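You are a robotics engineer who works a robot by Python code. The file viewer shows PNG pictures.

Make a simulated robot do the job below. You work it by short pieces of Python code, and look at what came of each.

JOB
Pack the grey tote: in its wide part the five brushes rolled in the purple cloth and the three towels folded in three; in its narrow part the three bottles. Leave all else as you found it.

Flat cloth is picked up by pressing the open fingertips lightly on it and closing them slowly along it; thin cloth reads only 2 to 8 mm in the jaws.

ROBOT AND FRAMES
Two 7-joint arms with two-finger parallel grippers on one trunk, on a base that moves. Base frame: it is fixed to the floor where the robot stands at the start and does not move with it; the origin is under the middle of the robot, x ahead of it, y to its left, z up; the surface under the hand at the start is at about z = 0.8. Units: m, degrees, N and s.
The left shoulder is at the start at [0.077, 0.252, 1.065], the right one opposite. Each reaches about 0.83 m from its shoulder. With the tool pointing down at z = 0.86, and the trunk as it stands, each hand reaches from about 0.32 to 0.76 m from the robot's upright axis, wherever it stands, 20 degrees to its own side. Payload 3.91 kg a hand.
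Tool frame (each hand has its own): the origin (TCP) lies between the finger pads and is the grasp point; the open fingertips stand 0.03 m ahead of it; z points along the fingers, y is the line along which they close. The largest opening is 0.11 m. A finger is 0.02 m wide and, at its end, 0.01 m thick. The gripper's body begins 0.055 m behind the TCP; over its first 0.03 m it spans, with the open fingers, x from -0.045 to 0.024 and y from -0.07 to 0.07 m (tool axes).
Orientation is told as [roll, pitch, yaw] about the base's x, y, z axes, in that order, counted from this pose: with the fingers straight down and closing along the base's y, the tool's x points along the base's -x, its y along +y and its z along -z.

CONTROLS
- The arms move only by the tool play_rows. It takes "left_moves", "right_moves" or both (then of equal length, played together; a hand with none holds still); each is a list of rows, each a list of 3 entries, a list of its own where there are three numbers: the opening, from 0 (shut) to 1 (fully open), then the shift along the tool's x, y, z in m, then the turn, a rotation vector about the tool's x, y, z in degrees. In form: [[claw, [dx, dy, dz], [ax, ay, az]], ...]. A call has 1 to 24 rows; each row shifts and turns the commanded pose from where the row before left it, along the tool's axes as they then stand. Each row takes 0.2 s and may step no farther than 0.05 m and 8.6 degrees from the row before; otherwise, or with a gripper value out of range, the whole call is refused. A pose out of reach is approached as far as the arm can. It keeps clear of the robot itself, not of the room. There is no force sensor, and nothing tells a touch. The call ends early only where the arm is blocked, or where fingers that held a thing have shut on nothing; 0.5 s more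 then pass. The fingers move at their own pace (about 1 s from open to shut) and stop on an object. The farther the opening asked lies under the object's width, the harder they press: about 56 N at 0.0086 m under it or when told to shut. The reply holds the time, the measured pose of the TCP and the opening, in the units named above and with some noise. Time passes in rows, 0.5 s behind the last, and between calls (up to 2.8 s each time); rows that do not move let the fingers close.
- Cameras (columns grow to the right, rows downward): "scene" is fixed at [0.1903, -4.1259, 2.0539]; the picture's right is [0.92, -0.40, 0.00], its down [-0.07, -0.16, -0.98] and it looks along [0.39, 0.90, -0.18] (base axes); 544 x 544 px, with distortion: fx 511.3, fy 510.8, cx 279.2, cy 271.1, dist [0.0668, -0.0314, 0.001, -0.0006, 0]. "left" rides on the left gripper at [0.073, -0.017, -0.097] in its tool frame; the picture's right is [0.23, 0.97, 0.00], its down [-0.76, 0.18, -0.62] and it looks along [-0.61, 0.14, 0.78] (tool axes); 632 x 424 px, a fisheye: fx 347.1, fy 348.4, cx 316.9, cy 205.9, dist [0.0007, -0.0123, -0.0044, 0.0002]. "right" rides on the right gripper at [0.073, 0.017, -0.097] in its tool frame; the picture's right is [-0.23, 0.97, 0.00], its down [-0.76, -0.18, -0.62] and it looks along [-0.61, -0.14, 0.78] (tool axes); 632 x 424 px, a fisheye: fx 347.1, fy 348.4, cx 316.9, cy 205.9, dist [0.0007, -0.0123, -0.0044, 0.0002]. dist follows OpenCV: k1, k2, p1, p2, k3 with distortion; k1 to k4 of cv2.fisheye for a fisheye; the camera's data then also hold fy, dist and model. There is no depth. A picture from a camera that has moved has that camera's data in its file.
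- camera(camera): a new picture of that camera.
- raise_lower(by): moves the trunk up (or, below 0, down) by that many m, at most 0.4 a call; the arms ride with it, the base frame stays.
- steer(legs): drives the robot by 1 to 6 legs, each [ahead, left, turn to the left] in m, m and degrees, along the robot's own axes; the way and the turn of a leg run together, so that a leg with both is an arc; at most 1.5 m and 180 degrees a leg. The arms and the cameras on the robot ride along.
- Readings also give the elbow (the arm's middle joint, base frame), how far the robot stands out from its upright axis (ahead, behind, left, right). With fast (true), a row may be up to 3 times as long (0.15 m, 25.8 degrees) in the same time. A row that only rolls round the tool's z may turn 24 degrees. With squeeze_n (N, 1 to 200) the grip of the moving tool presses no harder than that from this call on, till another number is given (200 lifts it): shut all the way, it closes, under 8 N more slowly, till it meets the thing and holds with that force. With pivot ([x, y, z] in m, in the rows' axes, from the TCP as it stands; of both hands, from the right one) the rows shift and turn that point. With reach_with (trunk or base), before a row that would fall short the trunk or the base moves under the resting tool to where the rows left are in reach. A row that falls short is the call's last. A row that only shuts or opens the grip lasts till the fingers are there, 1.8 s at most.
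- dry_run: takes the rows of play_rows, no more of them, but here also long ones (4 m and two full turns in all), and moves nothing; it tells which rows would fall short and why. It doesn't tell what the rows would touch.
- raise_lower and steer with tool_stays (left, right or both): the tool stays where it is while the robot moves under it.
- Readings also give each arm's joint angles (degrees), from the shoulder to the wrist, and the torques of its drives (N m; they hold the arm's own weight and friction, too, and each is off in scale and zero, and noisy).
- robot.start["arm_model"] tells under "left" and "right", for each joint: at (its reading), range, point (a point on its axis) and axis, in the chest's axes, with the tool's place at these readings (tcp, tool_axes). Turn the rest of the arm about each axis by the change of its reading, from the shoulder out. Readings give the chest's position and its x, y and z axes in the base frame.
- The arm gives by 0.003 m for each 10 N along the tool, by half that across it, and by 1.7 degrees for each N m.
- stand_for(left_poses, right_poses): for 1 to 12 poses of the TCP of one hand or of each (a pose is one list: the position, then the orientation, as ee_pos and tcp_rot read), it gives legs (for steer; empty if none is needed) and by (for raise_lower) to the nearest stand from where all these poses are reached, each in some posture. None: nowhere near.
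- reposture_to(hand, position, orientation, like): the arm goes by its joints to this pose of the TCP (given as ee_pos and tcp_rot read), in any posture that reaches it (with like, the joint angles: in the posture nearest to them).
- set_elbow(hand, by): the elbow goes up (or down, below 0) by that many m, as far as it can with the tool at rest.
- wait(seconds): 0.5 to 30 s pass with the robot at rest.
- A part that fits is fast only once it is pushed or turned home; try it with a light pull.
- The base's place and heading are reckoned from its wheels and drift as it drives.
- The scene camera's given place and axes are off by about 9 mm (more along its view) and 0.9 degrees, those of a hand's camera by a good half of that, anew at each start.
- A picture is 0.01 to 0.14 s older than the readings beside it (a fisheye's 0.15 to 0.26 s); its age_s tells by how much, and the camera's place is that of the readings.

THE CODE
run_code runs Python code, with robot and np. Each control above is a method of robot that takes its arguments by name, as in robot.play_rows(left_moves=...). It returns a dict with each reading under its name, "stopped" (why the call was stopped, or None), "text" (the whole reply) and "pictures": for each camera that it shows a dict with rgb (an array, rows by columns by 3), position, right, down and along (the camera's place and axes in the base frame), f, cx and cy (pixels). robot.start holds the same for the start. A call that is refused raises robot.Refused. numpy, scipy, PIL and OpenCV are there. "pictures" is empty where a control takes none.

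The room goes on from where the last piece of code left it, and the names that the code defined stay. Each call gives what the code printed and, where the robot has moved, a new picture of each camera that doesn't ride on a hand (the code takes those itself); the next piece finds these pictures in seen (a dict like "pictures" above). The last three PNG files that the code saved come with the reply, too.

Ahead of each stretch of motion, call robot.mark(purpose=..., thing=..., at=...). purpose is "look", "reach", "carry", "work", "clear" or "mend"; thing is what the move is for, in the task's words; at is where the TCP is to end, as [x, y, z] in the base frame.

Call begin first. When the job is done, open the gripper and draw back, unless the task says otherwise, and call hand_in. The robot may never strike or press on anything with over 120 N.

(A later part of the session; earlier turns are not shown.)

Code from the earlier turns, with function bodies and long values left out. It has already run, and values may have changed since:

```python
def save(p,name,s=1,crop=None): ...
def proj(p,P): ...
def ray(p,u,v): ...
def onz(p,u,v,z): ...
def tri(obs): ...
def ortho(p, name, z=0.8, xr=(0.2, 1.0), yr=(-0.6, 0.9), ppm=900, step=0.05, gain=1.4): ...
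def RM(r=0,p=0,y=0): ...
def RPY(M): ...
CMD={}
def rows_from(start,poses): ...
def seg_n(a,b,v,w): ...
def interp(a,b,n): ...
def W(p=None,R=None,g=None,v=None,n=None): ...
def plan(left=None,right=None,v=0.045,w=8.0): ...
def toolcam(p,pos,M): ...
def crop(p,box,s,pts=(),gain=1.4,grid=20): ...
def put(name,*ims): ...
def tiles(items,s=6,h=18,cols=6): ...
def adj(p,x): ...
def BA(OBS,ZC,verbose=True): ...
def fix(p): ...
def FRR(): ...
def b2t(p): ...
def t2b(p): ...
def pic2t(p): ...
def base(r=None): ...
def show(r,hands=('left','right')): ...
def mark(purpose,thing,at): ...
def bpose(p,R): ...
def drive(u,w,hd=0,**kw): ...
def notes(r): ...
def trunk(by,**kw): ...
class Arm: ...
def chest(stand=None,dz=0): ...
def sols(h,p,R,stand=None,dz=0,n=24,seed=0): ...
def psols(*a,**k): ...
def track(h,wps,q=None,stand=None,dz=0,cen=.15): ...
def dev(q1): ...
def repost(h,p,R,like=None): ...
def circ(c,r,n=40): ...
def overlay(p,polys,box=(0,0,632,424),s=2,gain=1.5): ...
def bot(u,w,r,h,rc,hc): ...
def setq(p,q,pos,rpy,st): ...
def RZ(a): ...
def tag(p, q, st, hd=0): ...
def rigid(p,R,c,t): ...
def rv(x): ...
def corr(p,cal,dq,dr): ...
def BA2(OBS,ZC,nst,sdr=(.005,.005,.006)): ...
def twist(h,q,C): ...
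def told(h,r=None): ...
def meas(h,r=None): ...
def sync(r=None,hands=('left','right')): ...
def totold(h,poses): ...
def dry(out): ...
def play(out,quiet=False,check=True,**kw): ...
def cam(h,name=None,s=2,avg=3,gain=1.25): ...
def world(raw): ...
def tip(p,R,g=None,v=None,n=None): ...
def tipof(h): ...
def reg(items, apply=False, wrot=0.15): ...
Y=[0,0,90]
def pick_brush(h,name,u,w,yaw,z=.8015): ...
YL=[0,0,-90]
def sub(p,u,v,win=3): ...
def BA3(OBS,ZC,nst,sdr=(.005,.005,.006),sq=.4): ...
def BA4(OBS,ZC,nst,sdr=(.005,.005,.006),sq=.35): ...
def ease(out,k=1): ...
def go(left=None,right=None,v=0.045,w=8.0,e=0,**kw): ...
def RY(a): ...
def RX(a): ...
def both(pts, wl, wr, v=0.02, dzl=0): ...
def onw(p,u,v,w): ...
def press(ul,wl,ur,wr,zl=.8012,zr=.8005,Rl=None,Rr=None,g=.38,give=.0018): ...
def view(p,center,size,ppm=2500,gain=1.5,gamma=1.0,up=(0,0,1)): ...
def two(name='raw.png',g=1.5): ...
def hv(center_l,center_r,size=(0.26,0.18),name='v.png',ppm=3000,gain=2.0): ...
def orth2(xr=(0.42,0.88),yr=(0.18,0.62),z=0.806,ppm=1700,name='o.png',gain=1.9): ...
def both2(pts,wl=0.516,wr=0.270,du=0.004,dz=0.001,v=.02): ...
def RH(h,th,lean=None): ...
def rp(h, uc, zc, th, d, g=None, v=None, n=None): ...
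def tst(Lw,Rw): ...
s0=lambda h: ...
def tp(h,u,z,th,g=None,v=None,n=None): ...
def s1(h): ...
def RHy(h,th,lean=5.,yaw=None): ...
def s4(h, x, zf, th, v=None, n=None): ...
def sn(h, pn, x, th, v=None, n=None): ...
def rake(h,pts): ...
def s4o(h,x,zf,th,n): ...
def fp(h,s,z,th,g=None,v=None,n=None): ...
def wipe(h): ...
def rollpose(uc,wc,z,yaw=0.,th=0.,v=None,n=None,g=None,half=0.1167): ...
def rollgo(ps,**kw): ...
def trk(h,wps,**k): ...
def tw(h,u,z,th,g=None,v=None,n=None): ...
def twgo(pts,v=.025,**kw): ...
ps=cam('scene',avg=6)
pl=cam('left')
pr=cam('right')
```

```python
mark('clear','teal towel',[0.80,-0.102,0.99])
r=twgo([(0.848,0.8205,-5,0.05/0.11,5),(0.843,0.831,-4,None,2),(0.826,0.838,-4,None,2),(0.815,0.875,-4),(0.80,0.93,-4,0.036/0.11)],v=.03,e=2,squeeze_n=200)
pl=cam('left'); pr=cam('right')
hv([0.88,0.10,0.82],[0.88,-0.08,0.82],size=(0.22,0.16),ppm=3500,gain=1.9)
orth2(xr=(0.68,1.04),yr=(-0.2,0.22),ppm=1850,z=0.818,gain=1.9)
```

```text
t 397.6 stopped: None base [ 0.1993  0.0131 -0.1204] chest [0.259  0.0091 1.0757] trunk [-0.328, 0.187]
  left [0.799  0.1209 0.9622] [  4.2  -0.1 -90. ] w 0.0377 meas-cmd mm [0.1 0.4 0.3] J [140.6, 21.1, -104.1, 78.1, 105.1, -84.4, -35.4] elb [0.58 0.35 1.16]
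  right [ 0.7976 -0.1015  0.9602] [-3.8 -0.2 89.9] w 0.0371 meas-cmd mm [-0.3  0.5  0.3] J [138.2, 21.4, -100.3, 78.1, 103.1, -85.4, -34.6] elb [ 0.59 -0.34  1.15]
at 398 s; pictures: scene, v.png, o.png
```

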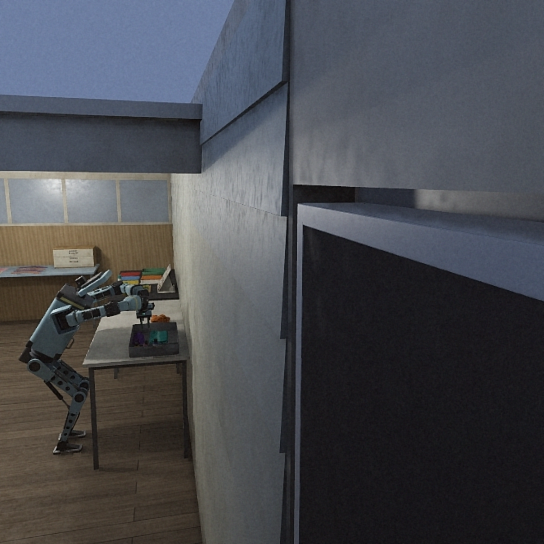

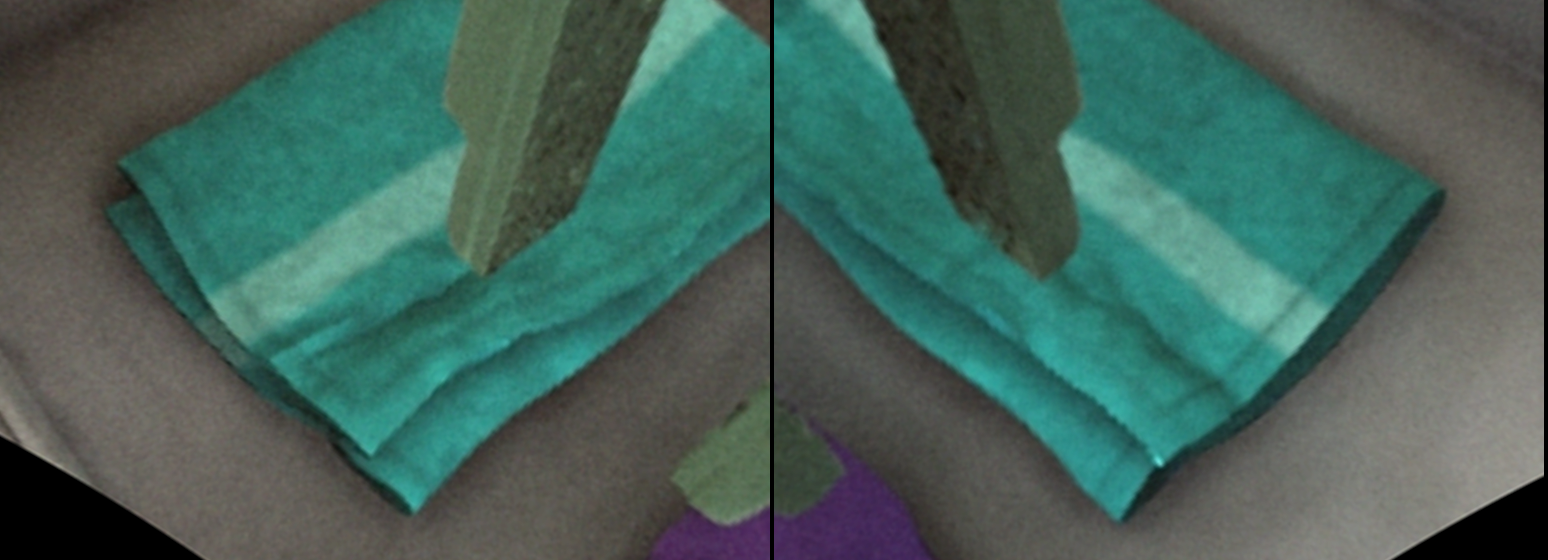

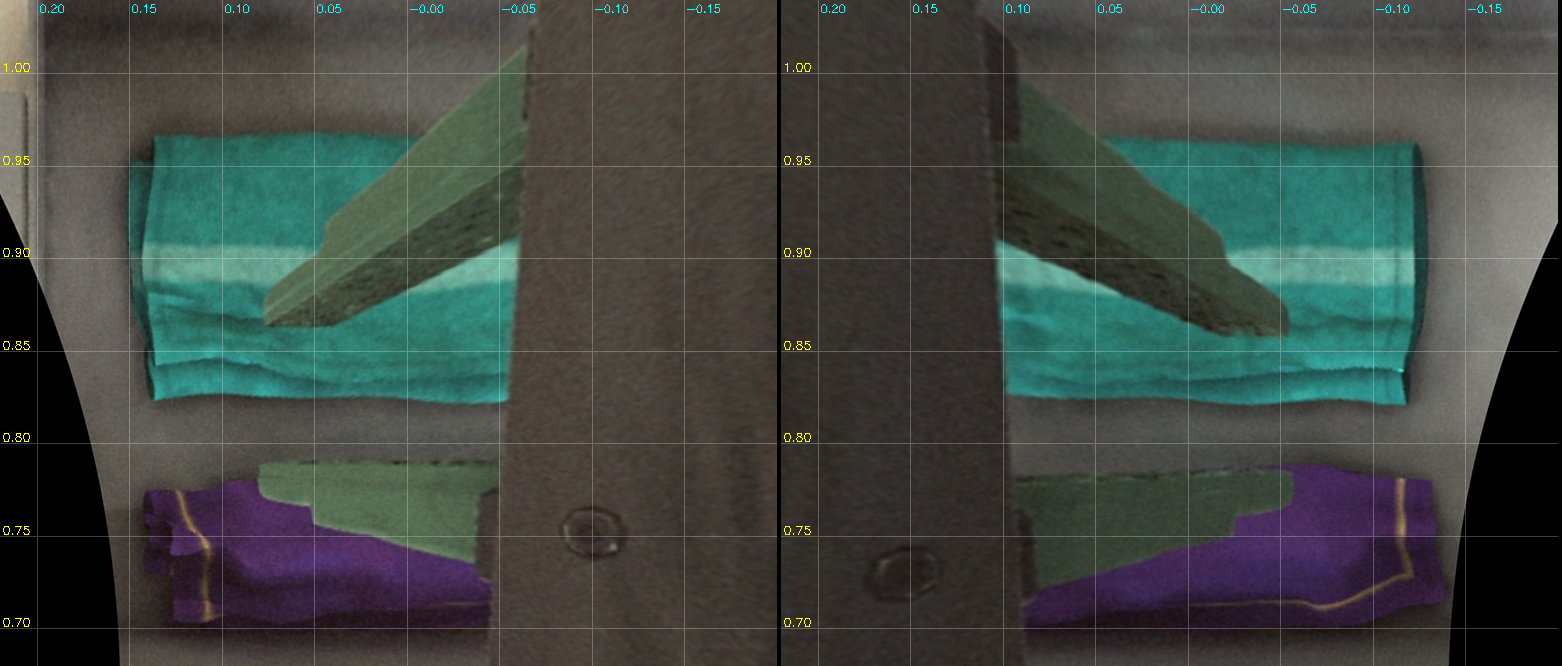

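```python
mark('reach','black towel',[0.45,0.985,0.835])
b=base()
r=go(left=[tip([b[0]+0.44,b[1]+0.120,0.975],RY(-6)@RM(*YL))],right=[tip([b[0]+0.44,b[1]-0.120,0.975],RY(-6)@RM(*Y))],e=1)
r=drive(0.135,1.105,0)
pl=cam('left'); pr=cam('right')
orth2(xr=(0.36,0.95),yr=(0.86,1.39),ppm=1450,z=0.805,gain=1.8)
two(g=1.5)
```

```text
t 399.0 stopped: None base [ 0.1993  0.0131 -0.1204] chest [0.2595 0.0088 1.0749] trunk [-0.328, 0.187]
  left [0.6367 0.1343 1.0049] [  5.9  -0.2 -90.1] w 0.0377 meas-cmd mm [0.5 1.1 0.1] J [152.1, 35.5, -100.4, 117.2, 109.3, -84.7, -11.1] elb [0.53 0.43 1.2 ]
  right [ 0.6363 -0.1059  1.0049] [-6.1  0.1 90. ] w 0.0371 meas-cmd mm [0.1 1.  0.1] J [148.6, 34.0, -96.0, 116.4, 107.8, -86.4, -8.9] elb [ 0.54 -0.4   1.19]
t 408.9 stopped: None base [ 0.139   1.1329 -1.4204] chest [0.199  1.1339 1.0748] trunk [-0.327, 0.187]
  left [0.5791 1.2489 1.0048] [  5.9  -0.2 -91.6] w 0.0377 meas-cmd mm [0. 0. 0.] J [152.0, 35.5, -100.4, 117.1, 109.3, -84.7, -11.1] elb [0.48 1.55 1.2 ]
  right [0.5728 1.0092 1.0052] [-6.1  0.2 88.6] w 0.0371 meas-cmd mm [0. 0. 0.] J [148.5, 33.9, -95.9, 116.3, 107.8, -86.5, -9.0] elb [0.47 0.71 1.19]
at 409 s; pictures: scene, o.png, raw.png
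```

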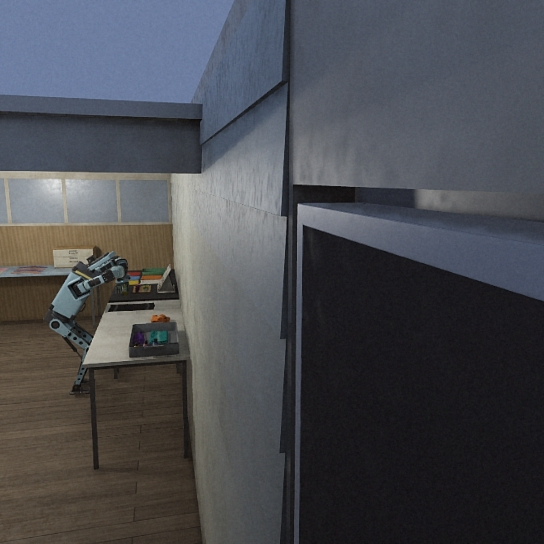

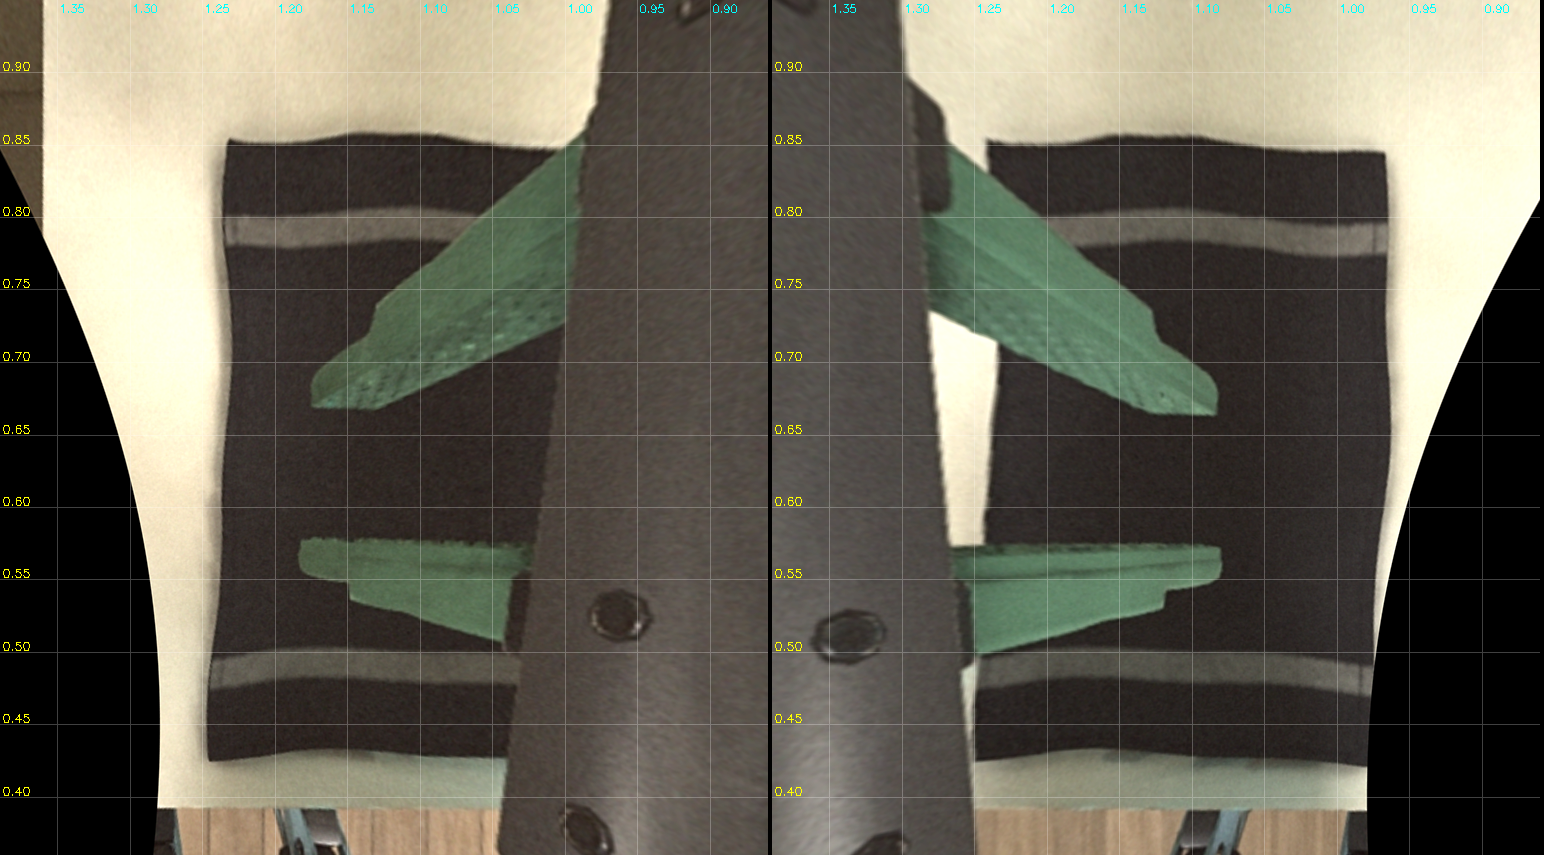

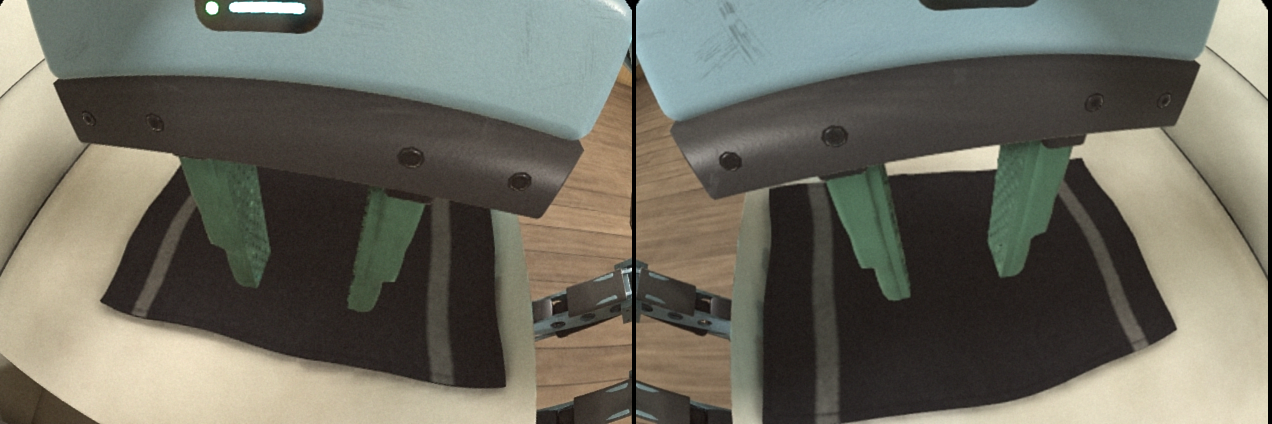

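```python
RL=RM(0,0,-91.5);RR=RM(0,0,88.5)
r=go(left=[tip([0.472,1.227,0.86],RL),tip([0.451,1.227,0.822],RL,v=.025),tip([0.451,1.227,0.8040],RL,v=.006)],
     right=[tip([0.468,0.996,0.86],RR),tip([0.447,0.996,0.820],RR,v=.025),tip([0.447,0.996,0.8023],RR,v=.006)])
print(tipof('left'),tipof('right'))
pl=cam('left'); pr=cam('right')
hv([0.46,1.22,0.808],[0.46,1.0,0.808],size=(0.15,0.10),ppm=5000,gain=2.2)
```

```text
t 411.2 stopped: None base [ 0.139   1.1327 -1.4204] chest [0.1983 1.1332 1.0755] trunk [-0.327, 0.187]
  left [0.4507 1.226  0.8361] [  0.1   0.  -91.4] w 0.0347 meas-cmd mm [-0.3 -1.   2.1] J [137.5, 27.2, -113.0, 139.2, 87.4, -69.7, 19.8] elb [0.53 1.5  1.14]
  right [0.447  0.9958 0.8342] [-0.2 -0.1 88.5] w 0.0342 meas-cmd mm [-0.  -0.2  1.9] J [133.3, 35.6, -110.3, 141.7, 85.0, -73.3, 15.4] elb [0.49 0.7  1.11]
[0.4507 1.226  0.8061] [0.447  0.9958 0.8042]
at 411 s; pictures: scene, v.png
```

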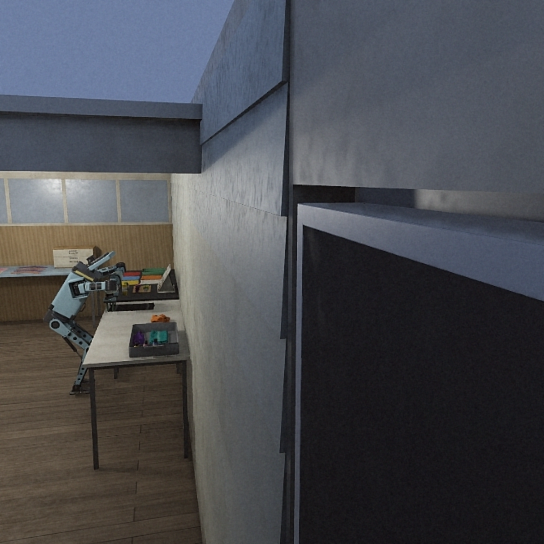

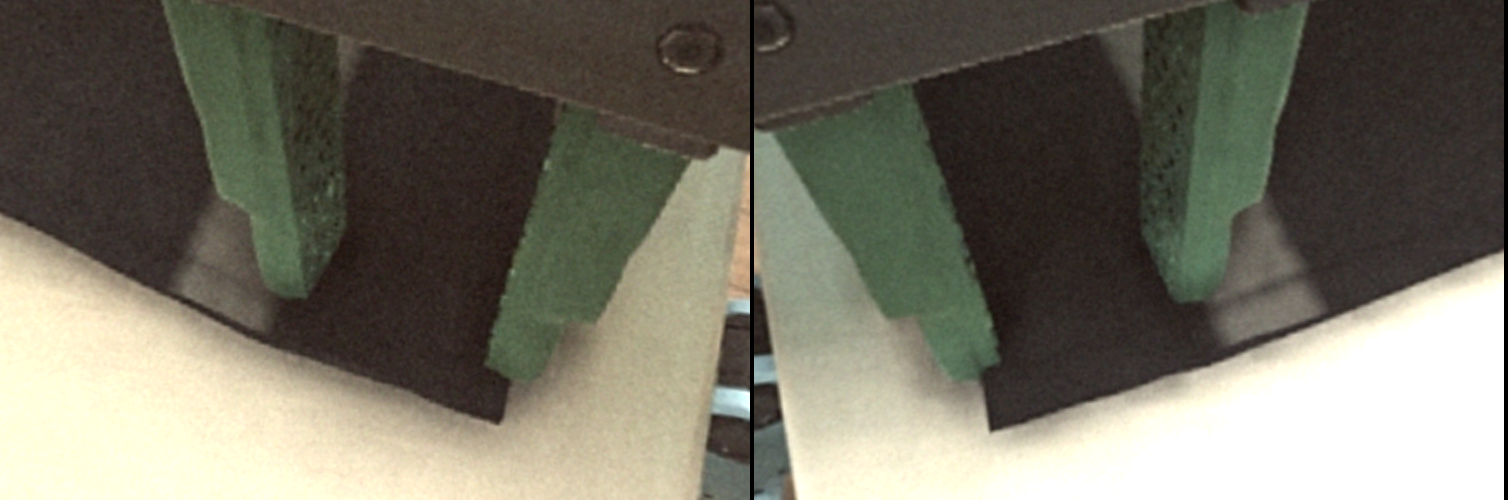

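```python
mark('work','black towel',[0.662,0.991,0.85])
TW=dict(yaw=-1.5,wl=1.227,wr=0.996,u0=0.462,dul=0.004)
r=twgo([(0.4615,0.8020,0,0,8),(0.4615,0.8020,0,0,1)],squeeze_n=25)
assert r['left_width']>0.0025 and r['right_width']>0.0025
r=twgo([(0.469,0.826,0),(0.485,0.852,2),(0.517,0.878,6),(0.559,0.888,10),(0.603,0.877,14),(0.636,0.850,18),(0.652,0.822,20)],v=.026,e=2)
pl=cam('left'); pr=cam('right')
orth2(xr=(0.48,0.90),yr=(0.90,1.32),ppm=1850,z=0.81,gain=2.0)
```

```text
t 413.2 stopped: None base [ 0.139   1.1327 -1.4204] chest [0.1979 1.1331 1.0754] trunk [-0.327, 0.187]
  left [0.4636 1.225  0.8365] [ -0.    0.  -91.5] w 0.0042 meas-cmd mm [-1.9 -2.   2.5] J [137.4, 27.8, -112.9, 136.7, 88.5, -69.8, 16.5] elb [0.52 1.51 1.14]
  right [0.4597 0.996  0.8343] [-0.1  0.1 88.7] w 0.0042 meas-cmd mm [-1.8 -0.1  2.3] J [133.3, 35.8, -110.1, 139.3, 85.9, -73.4, 12.5] elb [0.49 0.7  1.11]
t 416.4 stopped: None base [ 0.139   1.1327 -1.4204] chest [0.1989 1.1331 1.0744] trunk [-0.327, 0.187]
  left [0.6659 1.2207 0.852 ] [-19.8   0.2 -91.5] w 0.0041 meas-cmd mm [-0.4 -1.1 -0.2] J [129.4, 19.0, -107.4, 78.0, 116.5, -88.5, -35.4] elb [0.55 1.46 1.1 ]
  right [0.662  0.9906 0.8497] [19.7 -0.1 88.7] w 0.0043 meas-cmd mm [-0.3 -0.1 -0.5] J [127.6, 23.9, -104.4, 80.1, 113.6, -89.1, -36.8] elb [0.52 0.77 1.09]
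at 416 s; pictures: scene, o.png
```

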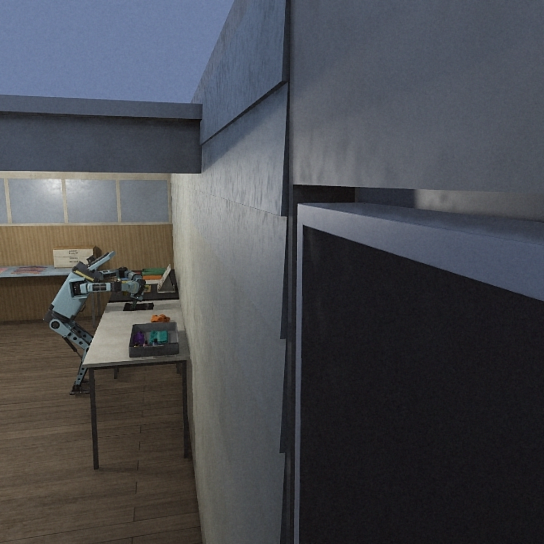

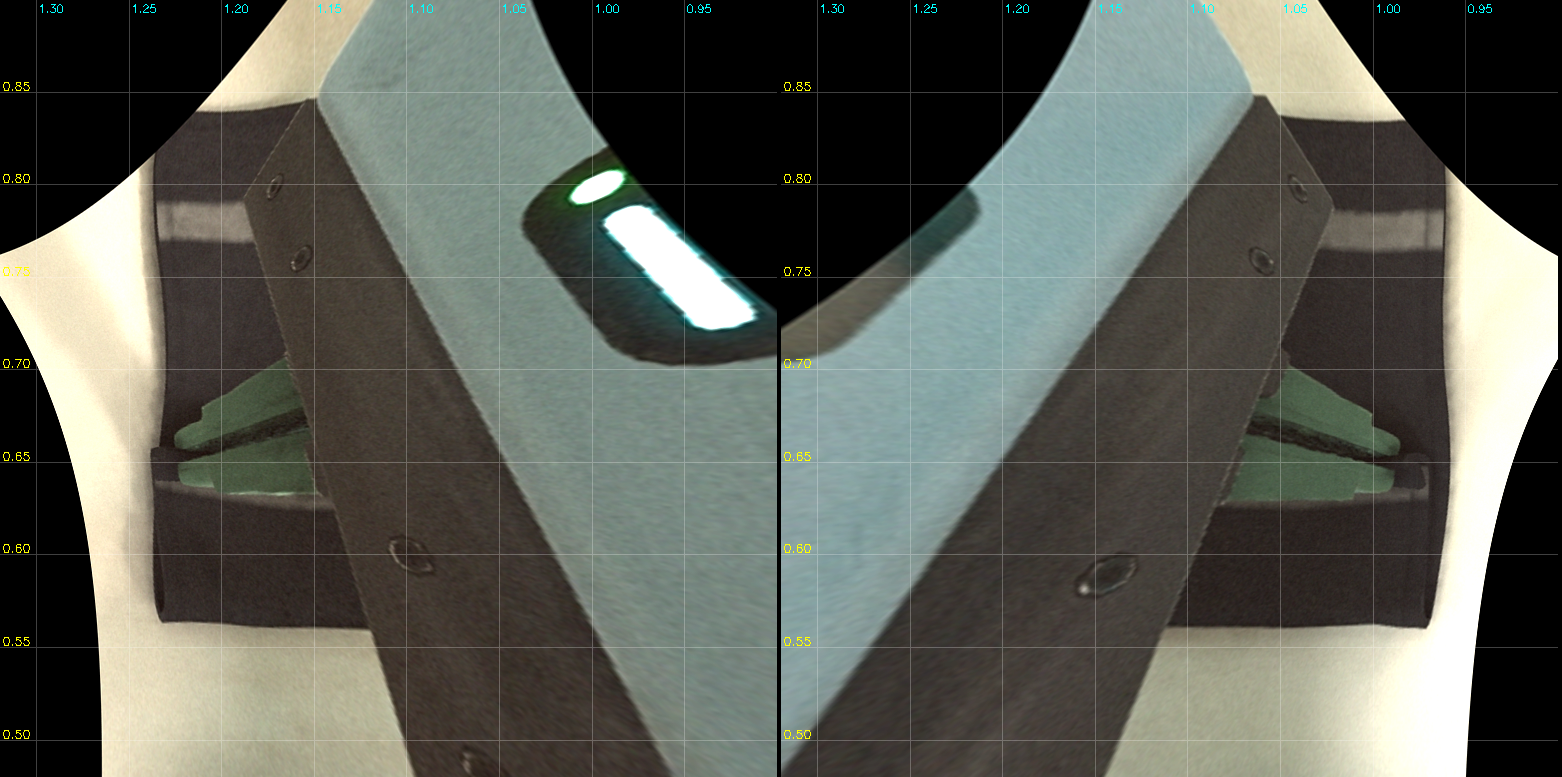

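```python
mark('reach','black towel',[0.82,0.985,0.835])
pts=[(0.668,0.8205,8,0.036/0.11,3),(0.694,0.824,4,None,None,0.014),(0.73,0.838,0,None,None,0.025),(0.815,0.848,0,None,None,0.035)]
r=twgo(pts,e=2,squeeze_n=200)
pl=cam('left'); pr=cam('right')
hv([0.68,1.21,0.812],[0.68,1.0,0.812],size=(0.2,0.15),ppm=3800,gain=2.6)
orth2(xr=(0.53,0.90),yr=(0.90,1.32),ppm=1850,z=0.806,gain=2.2)
```

```text
t 419.0 stopped: None base [ 0.139   1.1328 -1.4204] chest [0.1987 1.1332 1.0741] trunk [-0.327, 0.187]
  left [0.8184 1.2166 0.8797] [ -0.2   0.  -91.5] w 0.0361 meas-cmd mm [-0.6 -1.2 -0.3] J [127.9, 4.8, -104.5, 41.1, 104.6, -85.4, -55.0] elb [0.55 1.37 1.09]
  right [0.8141 0.9865 0.8787] [-0.1 -0.1 88.6] w 0.0364 meas-cmd mm [-0.9 -0.3  0.7] J [127.5, 9.8, -102.3, 45.3, 102.5, -84.3, -55.5] elb [0.54 0.84 1.09]
at 419 s; pictures: scene, v.png, o.png
```

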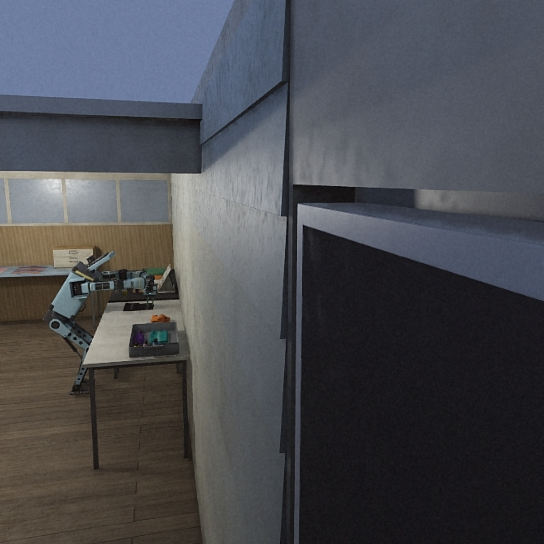

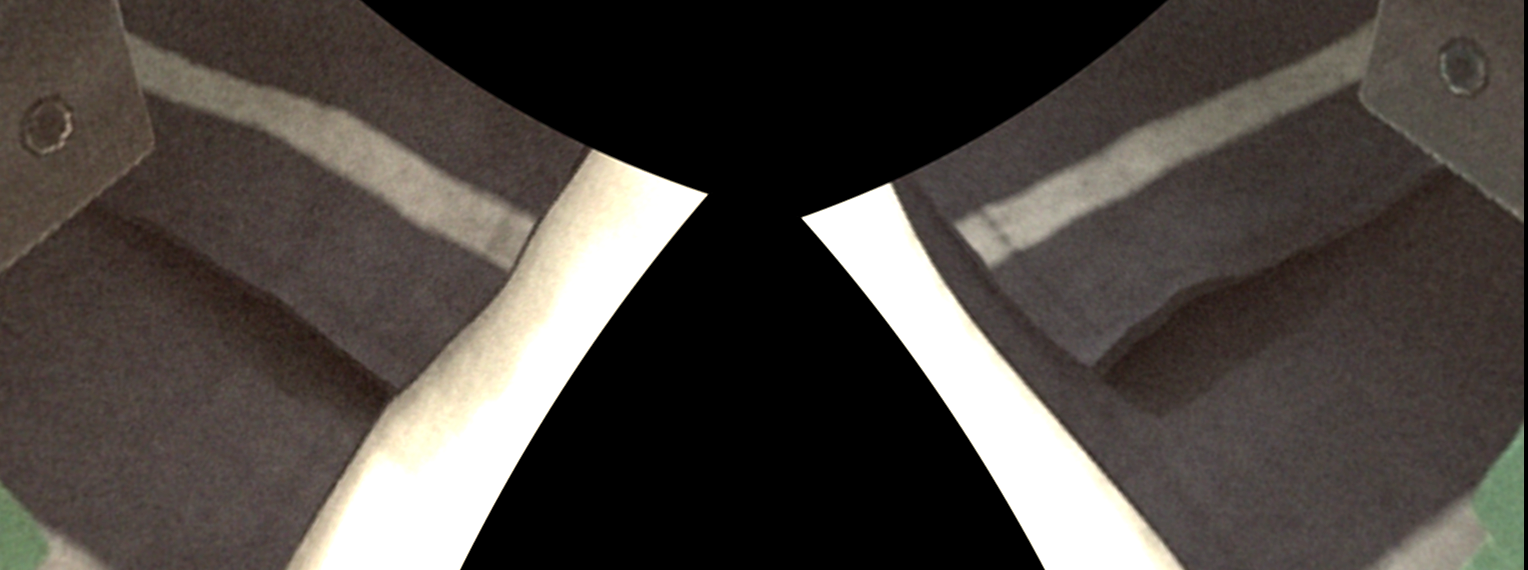

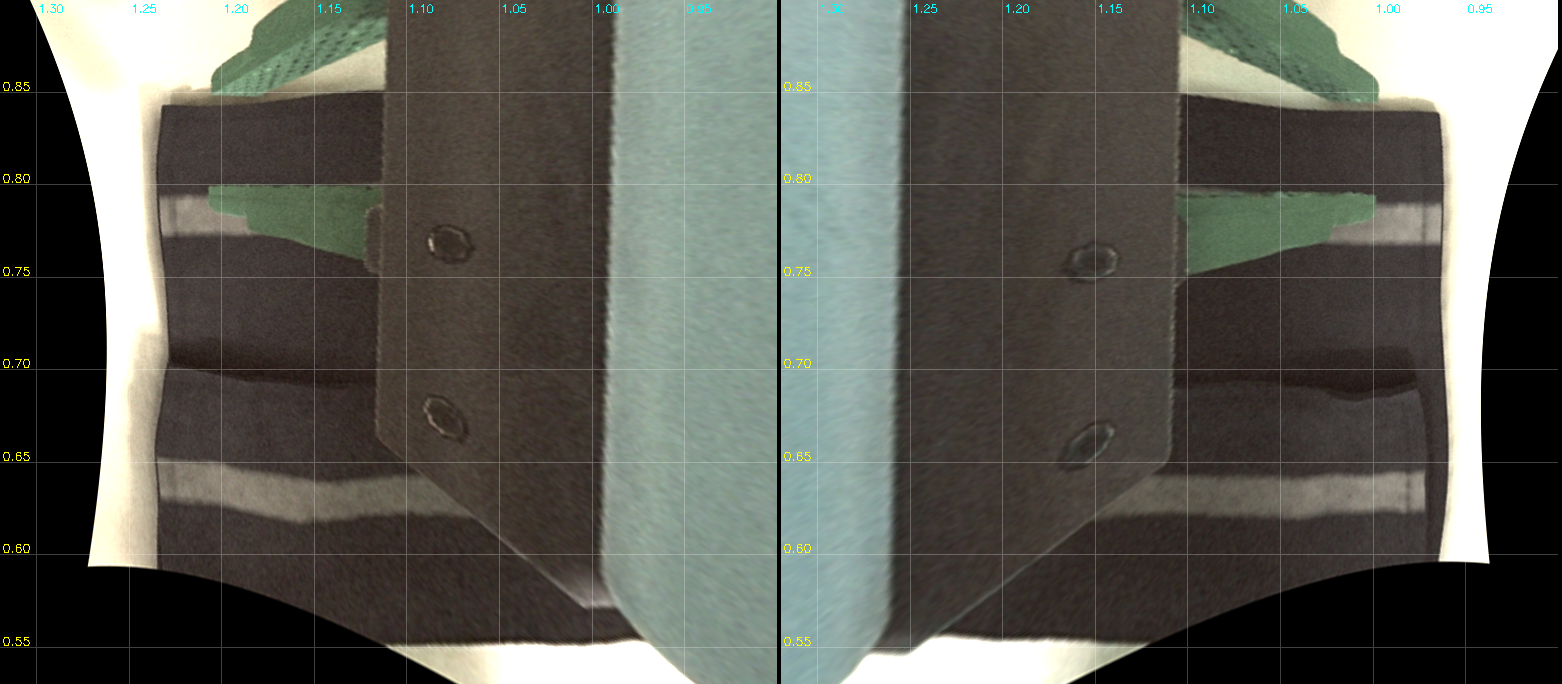

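```python
z=press(0.821,1.214,0.817,0.984,zl=0.8055,zr=0.8036,Rl=RL,Rr=RR,g=CMD['left'][2],give=0.002)
mark('work','black towel',[0.612,0.989,0.856])
r=go(left=[tip([0.806,1.214,z['left']],RL,0,n=8),W(n=1)],right=[tip([0.802,0.984,z['right']],RR,0,n=8),W(n=1)],squeeze_n=25)
assert r['left_width']>0.0025 and r['right_width']>0.0025
TW=dict(yaw=-1.5,wl=1.214,wr=0.984,u0=0.802,dul=0.004)
r=twgo([(0.795,0.828,0),(0.779,0.854,-2),(0.747,0.880,-6),(0.706,0.891,-10),(0.666,0.878,-14),(0.638,0.854,-18),(0.620,0.827,-20)],v=.026,e=2)
pl=cam('left'); pr=cam('right')
hv([0.635,1.22,0.815],[0.635,0.99,0.815],size=(0.22,0.13),ppm=3500,gain=2.6)
orth2(xr=(0.50,0.78),yr=(0.90,1.32),ppm=1850,z=0.815,gain=2.2)
```

```text
t 420.0 stopped: None base [ 0.139   1.1327 -1.4204] chest [0.198  1.1332 1.0748] trunk [-0.327, 0.187]
  left [0.8205 1.2132 0.8377] [ -0.    0.1 -91.4] w 0.0361 meas-cmd mm [-0.5 -0.8  2.2] J [124.4, 2.9, -107.7, 38.3, 105.4, -81.2, -56.1] elb [0.56 1.36 1.07]
  right [0.8165 0.9842 0.8362] [-0.3 -0.1 88.6] w 0.0364 meas-cmd mm [-0.5  0.2  2.6] J [123.2, 9.1, -102.6, 43.4, 100.5, -80.8, -56.5] elb [0.54 0.85 1.06]
contact [0.8205 1.2132 0.8077] [0.8166 0.9842 0.8062] {'left': np.float64(0.8056769321252713), 'right': np.float64(0.8042127817968493)}
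t 422.4 stopped: None base [ 0.139   1.1328 -1.4204] chest [0.1981 1.1333 1.0749] trunk [-0.327, 0.187]
  left [0.8055 1.2126 0.8381] [  0.3   0.1 -91.5] w 0.0041 meas-cmd mm [-0.5 -1.4  2.4] J [125.8, 6.9, -107.8, 48.2, 104.2, -79.6, -50.6] elb [0.56 1.39 1.08]
  right [0.8024 0.9841 0.8361] [-0.2 -0.2 88.5] w 0.0042 meas-cmd mm [0.4 0.1 1.9] J [124.8, 12.5, -104.7, 51.3, 101.7, -79.1, -52.2] elb [0.54 0.83 1.07]
t 425.5 stopped: None base [ 0.139   1.1328 -1.4204] chest [0.199  1.1332 1.0743] trunk [-0.327, 0.187]
  left [0.6133 1.2181 0.8567] [ 19.8  -0.3 -91.4] w 0.0041 meas-cmd mm [-0.4 -1.  -0.5] J [140.8, 27.4, -115.5, 121.4, 75.1, -68.6, 7.2] elb [0.52 1.51 1.15]
  right [0.6097 0.9889 0.8555] [-19.9   0.1  88.4] w 0.0042 meas-cmd mm [-0.  -0.2  0.3] J [137.2, 35.3, -112.1, 123.8, 72.5, -70.9, 2.4] elb [0.49 0.7  1.13]
at 426 s; pictures: scene, v.png, o.png
```

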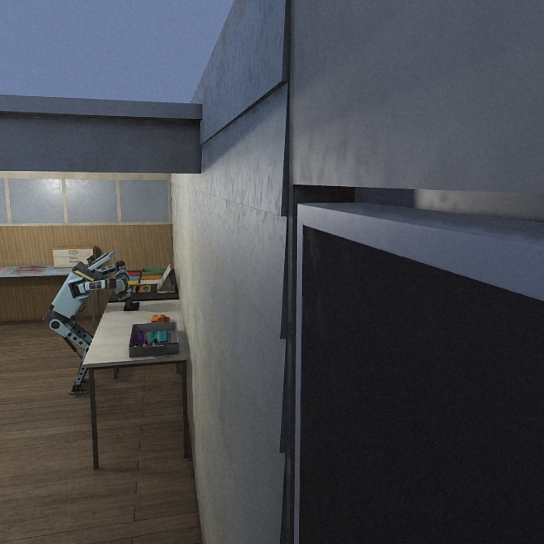

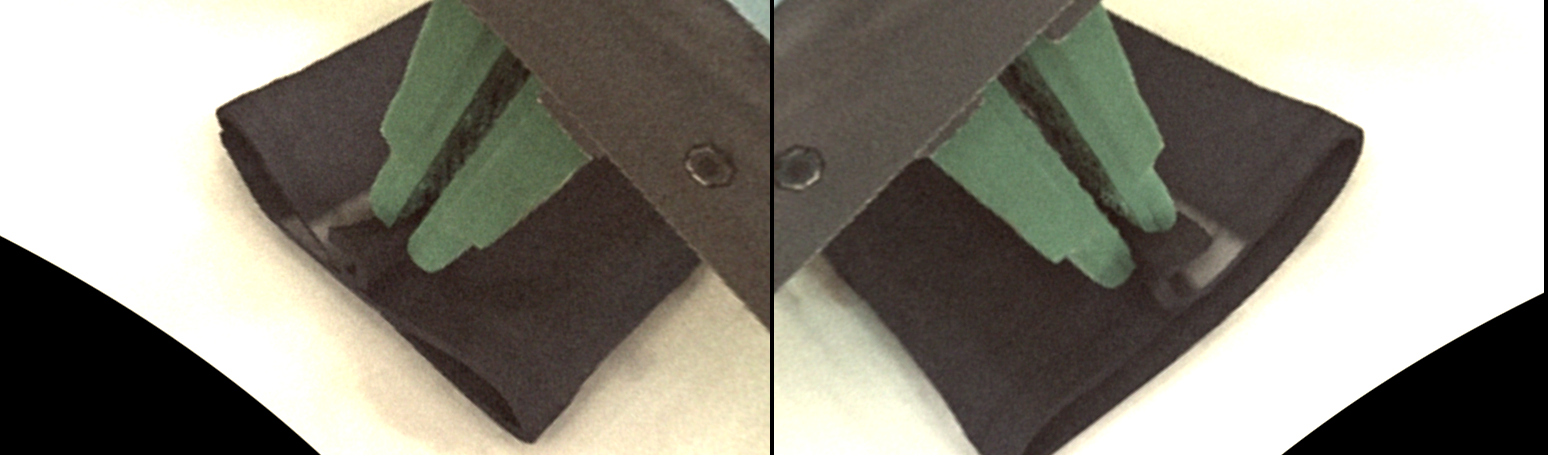

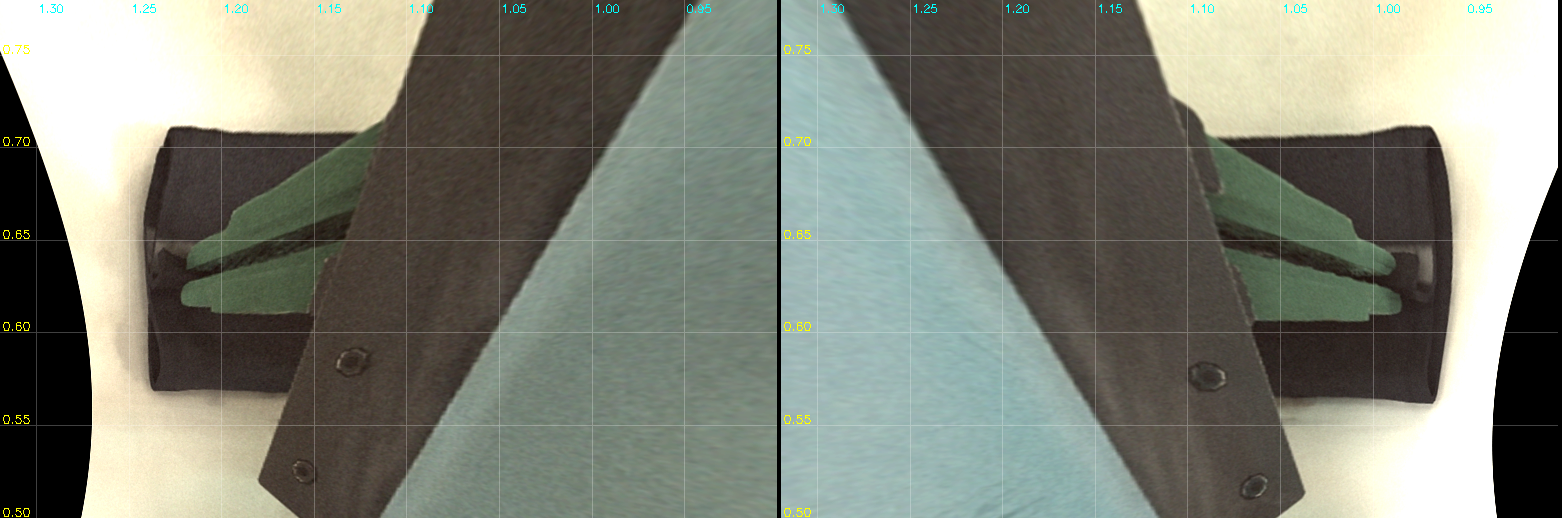

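```python
mark('reach','black towel',[0.593,0.993,0.838])
r=twgo([(0.603,0.8245,-9,0.036/0.11,3),(0.590,0.828,-5,0.048/0.11,2),(0.594,0.833,-4,None,1)],e=2,squeeze_n=200)
pl=cam('left'); pr=cam('right')
hv([0.62,1.22,0.815],[0.62,0.99,0.815],size=(0.2,0.12),ppm=3800,gain=2.8)
orth2(xr=(0.50,0.78),yr=(0.90,1.32),ppm=1850,z=0.812,gain=2.4)
```

```text
t 427.4 stopped: None base [ 0.139   1.1327 -1.4204] chest [0.199  1.1332 1.075 ] trunk [-0.327, 0.187]
  left [0.5953 1.2183 0.8647] [  4.1   0.  -91.6] w 0.0483 meas-cmd mm [-0.6 -1.2 -0.2] J [140.1, 27.6, -112.2, 114.8, 95.2, -71.1, -6.1] elb [0.52 1.51 1.15]
  right [0.5913 0.9897 0.8624] [-4.1  0.1 88.3] w 0.0483 meas-cmd mm [-0.6  0.2 -0.5] J [136.4, 35.1, -108.5, 117.2, 92.1, -73.9, -9.1] elb [0.49 0.71 1.13]
at 428 s; pictures: scene, v.png, o.png
```

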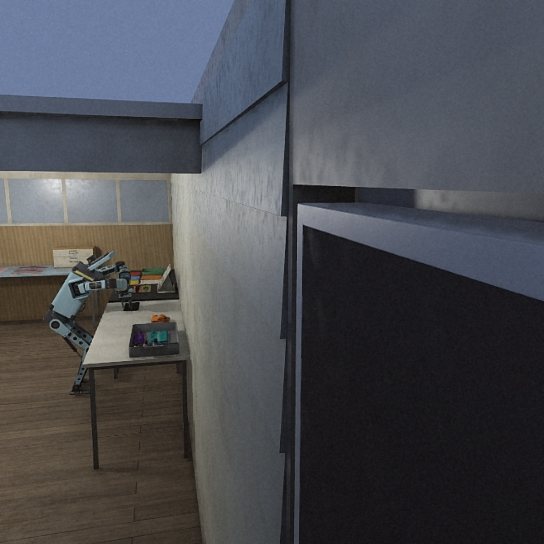

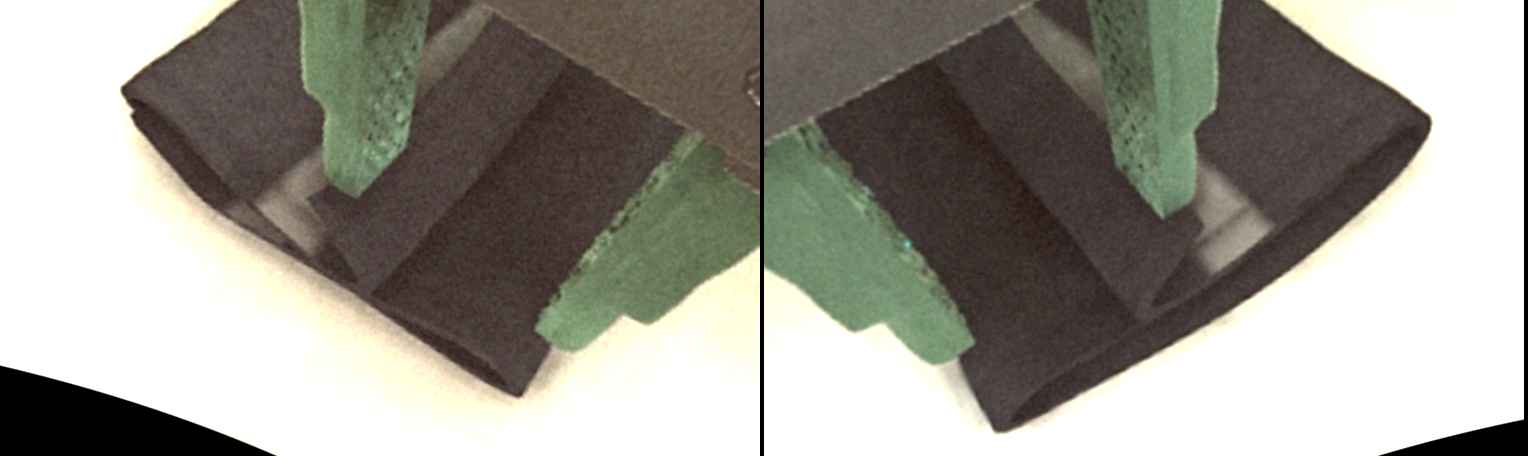

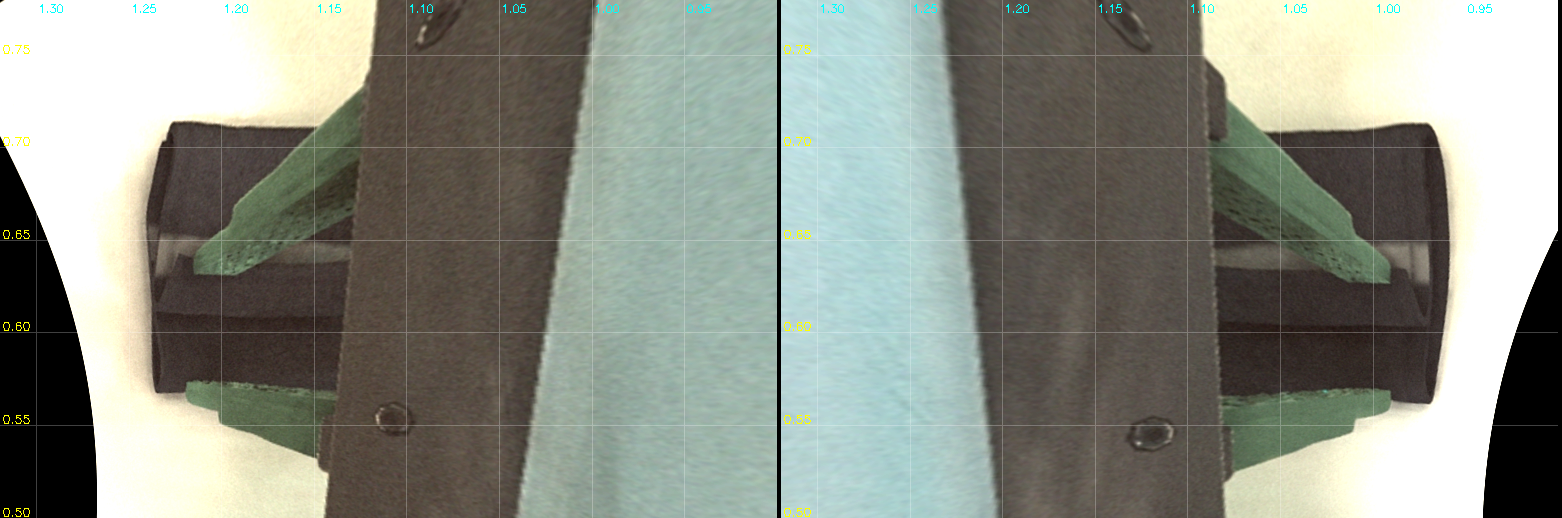

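```python
mark('work','black towel',[0.592,0.993,0.862])
r=twgo([(0.584,0.8255,-3,None,1),(0.562,0.8245,-3,None,2),(0.566,0.838,-3,None,1),(0.592,0.838,-4,None,2)],e=2)
pl=cam('left'); pr=cam('right')
hv([0.62,1.22,0.815],[0.62,0.99,0.815],size=(0.2,0.12),ppm=3800,gain=2.8)
orth2(xr=(0.50,0.78),yr=(0.90,1.32),ppm=1850,z=0.812,gain=2.4)
```

```text
t 429.5 stopped: None base [ 0.139   1.1327 -1.4204] chest [0.199  1.1332 1.0749] trunk [-0.327, 0.187]
  left [0.5932 1.2184 0.8698] [  4.   -0.1 -91.5] w 0.0483 meas-cmd mm [-0.7 -1.2 -0.1] J [140.6, 27.8, -111.8, 115.3, 95.8, -71.4, -5.9] elb [0.52 1.51 1.15]
  right [0.5894 0.9898 0.8676] [-4.2  0.1 88.3] w 0.0483 meas-cmd mm [-0.5  0.3 -0.3] J [137.0, 35.3, -108.1, 117.7, 92.7, -74.3, -9.0] elb [0.49 0.7  1.13]
at 430 s; pictures: scene, v.png, o.png
```

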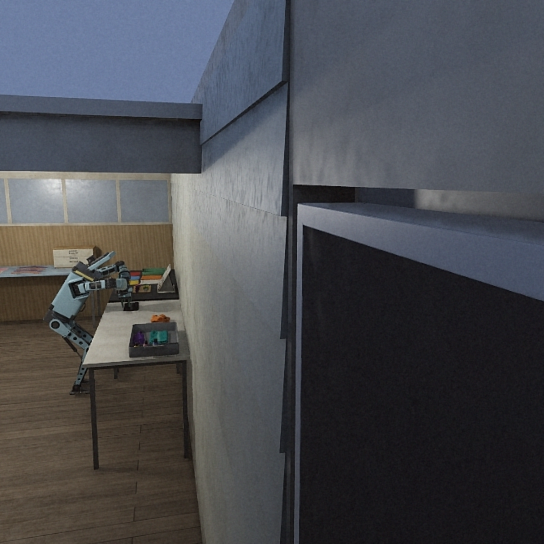

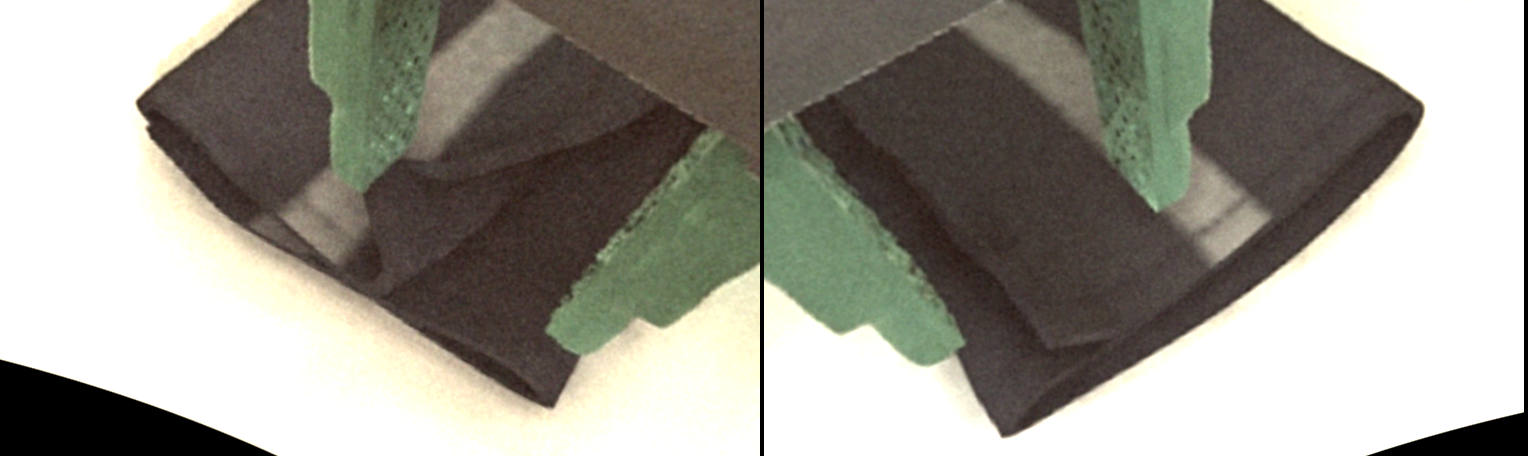

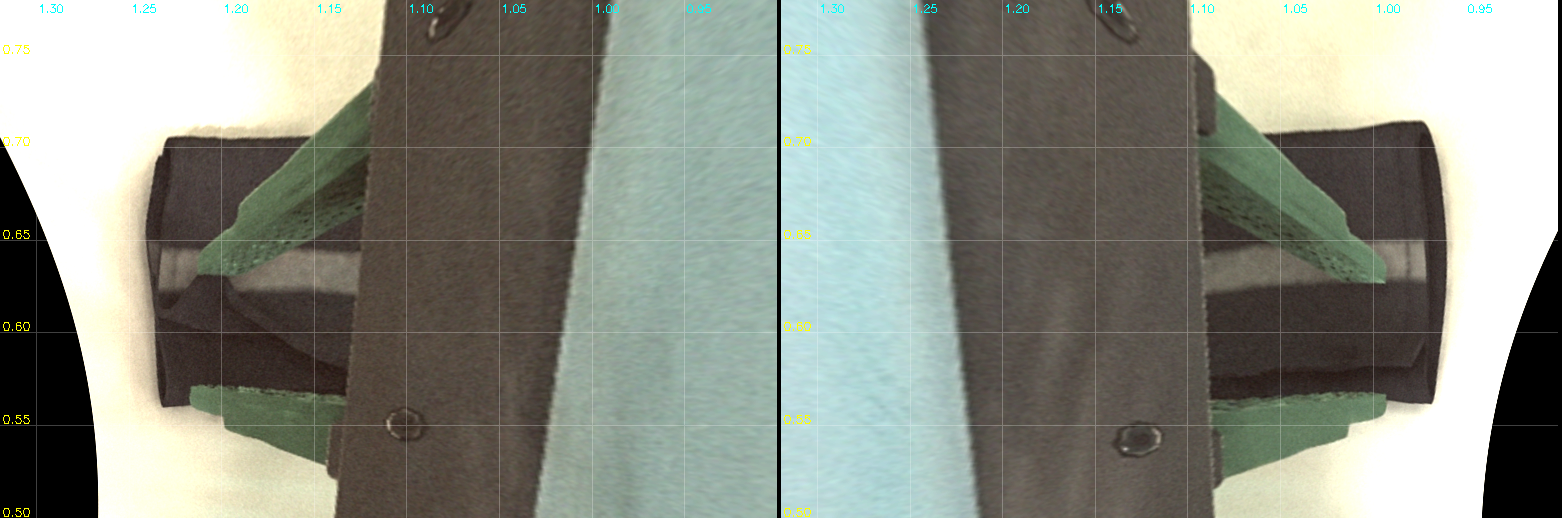

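```python
r=go(left=[tw('left',0.565,0.836,-4,n=2),tw('left',0.558,0.838,-4,n=1),tw('left',0.566,0.858,-4,n=1),tw('left',0.588,0.858,-4,n=1)],e=2)
pl=cam('left')
hv([0.62,1.22,0.815],[0.62,0.99,0.815],size=(0.2,0.12),ppm=3800,gain=2.8)
orth2(xr=(0.50,0.78),yr=(0.90,1.32),ppm=1850,z=0.812,gain=2.4)
```

```text
t 431.1 stopped: None base [ 0.139   1.1327 -1.4204] chest [0.1988 1.1333 1.0755] trunk [-0.327, 0.187]
  left [0.5896 1.2193 0.8893] [  4.   -0.1 -91.5] w 0.0483 meas-cmd mm [-0.3 -0.4 -0.7] J [142.2, 28.5, -110.1, 115.9, 98.0, -73.2, -6.3] elb [0.52 1.51 1.16]
at 431 s; pictures: scene, v.png, o.png
```

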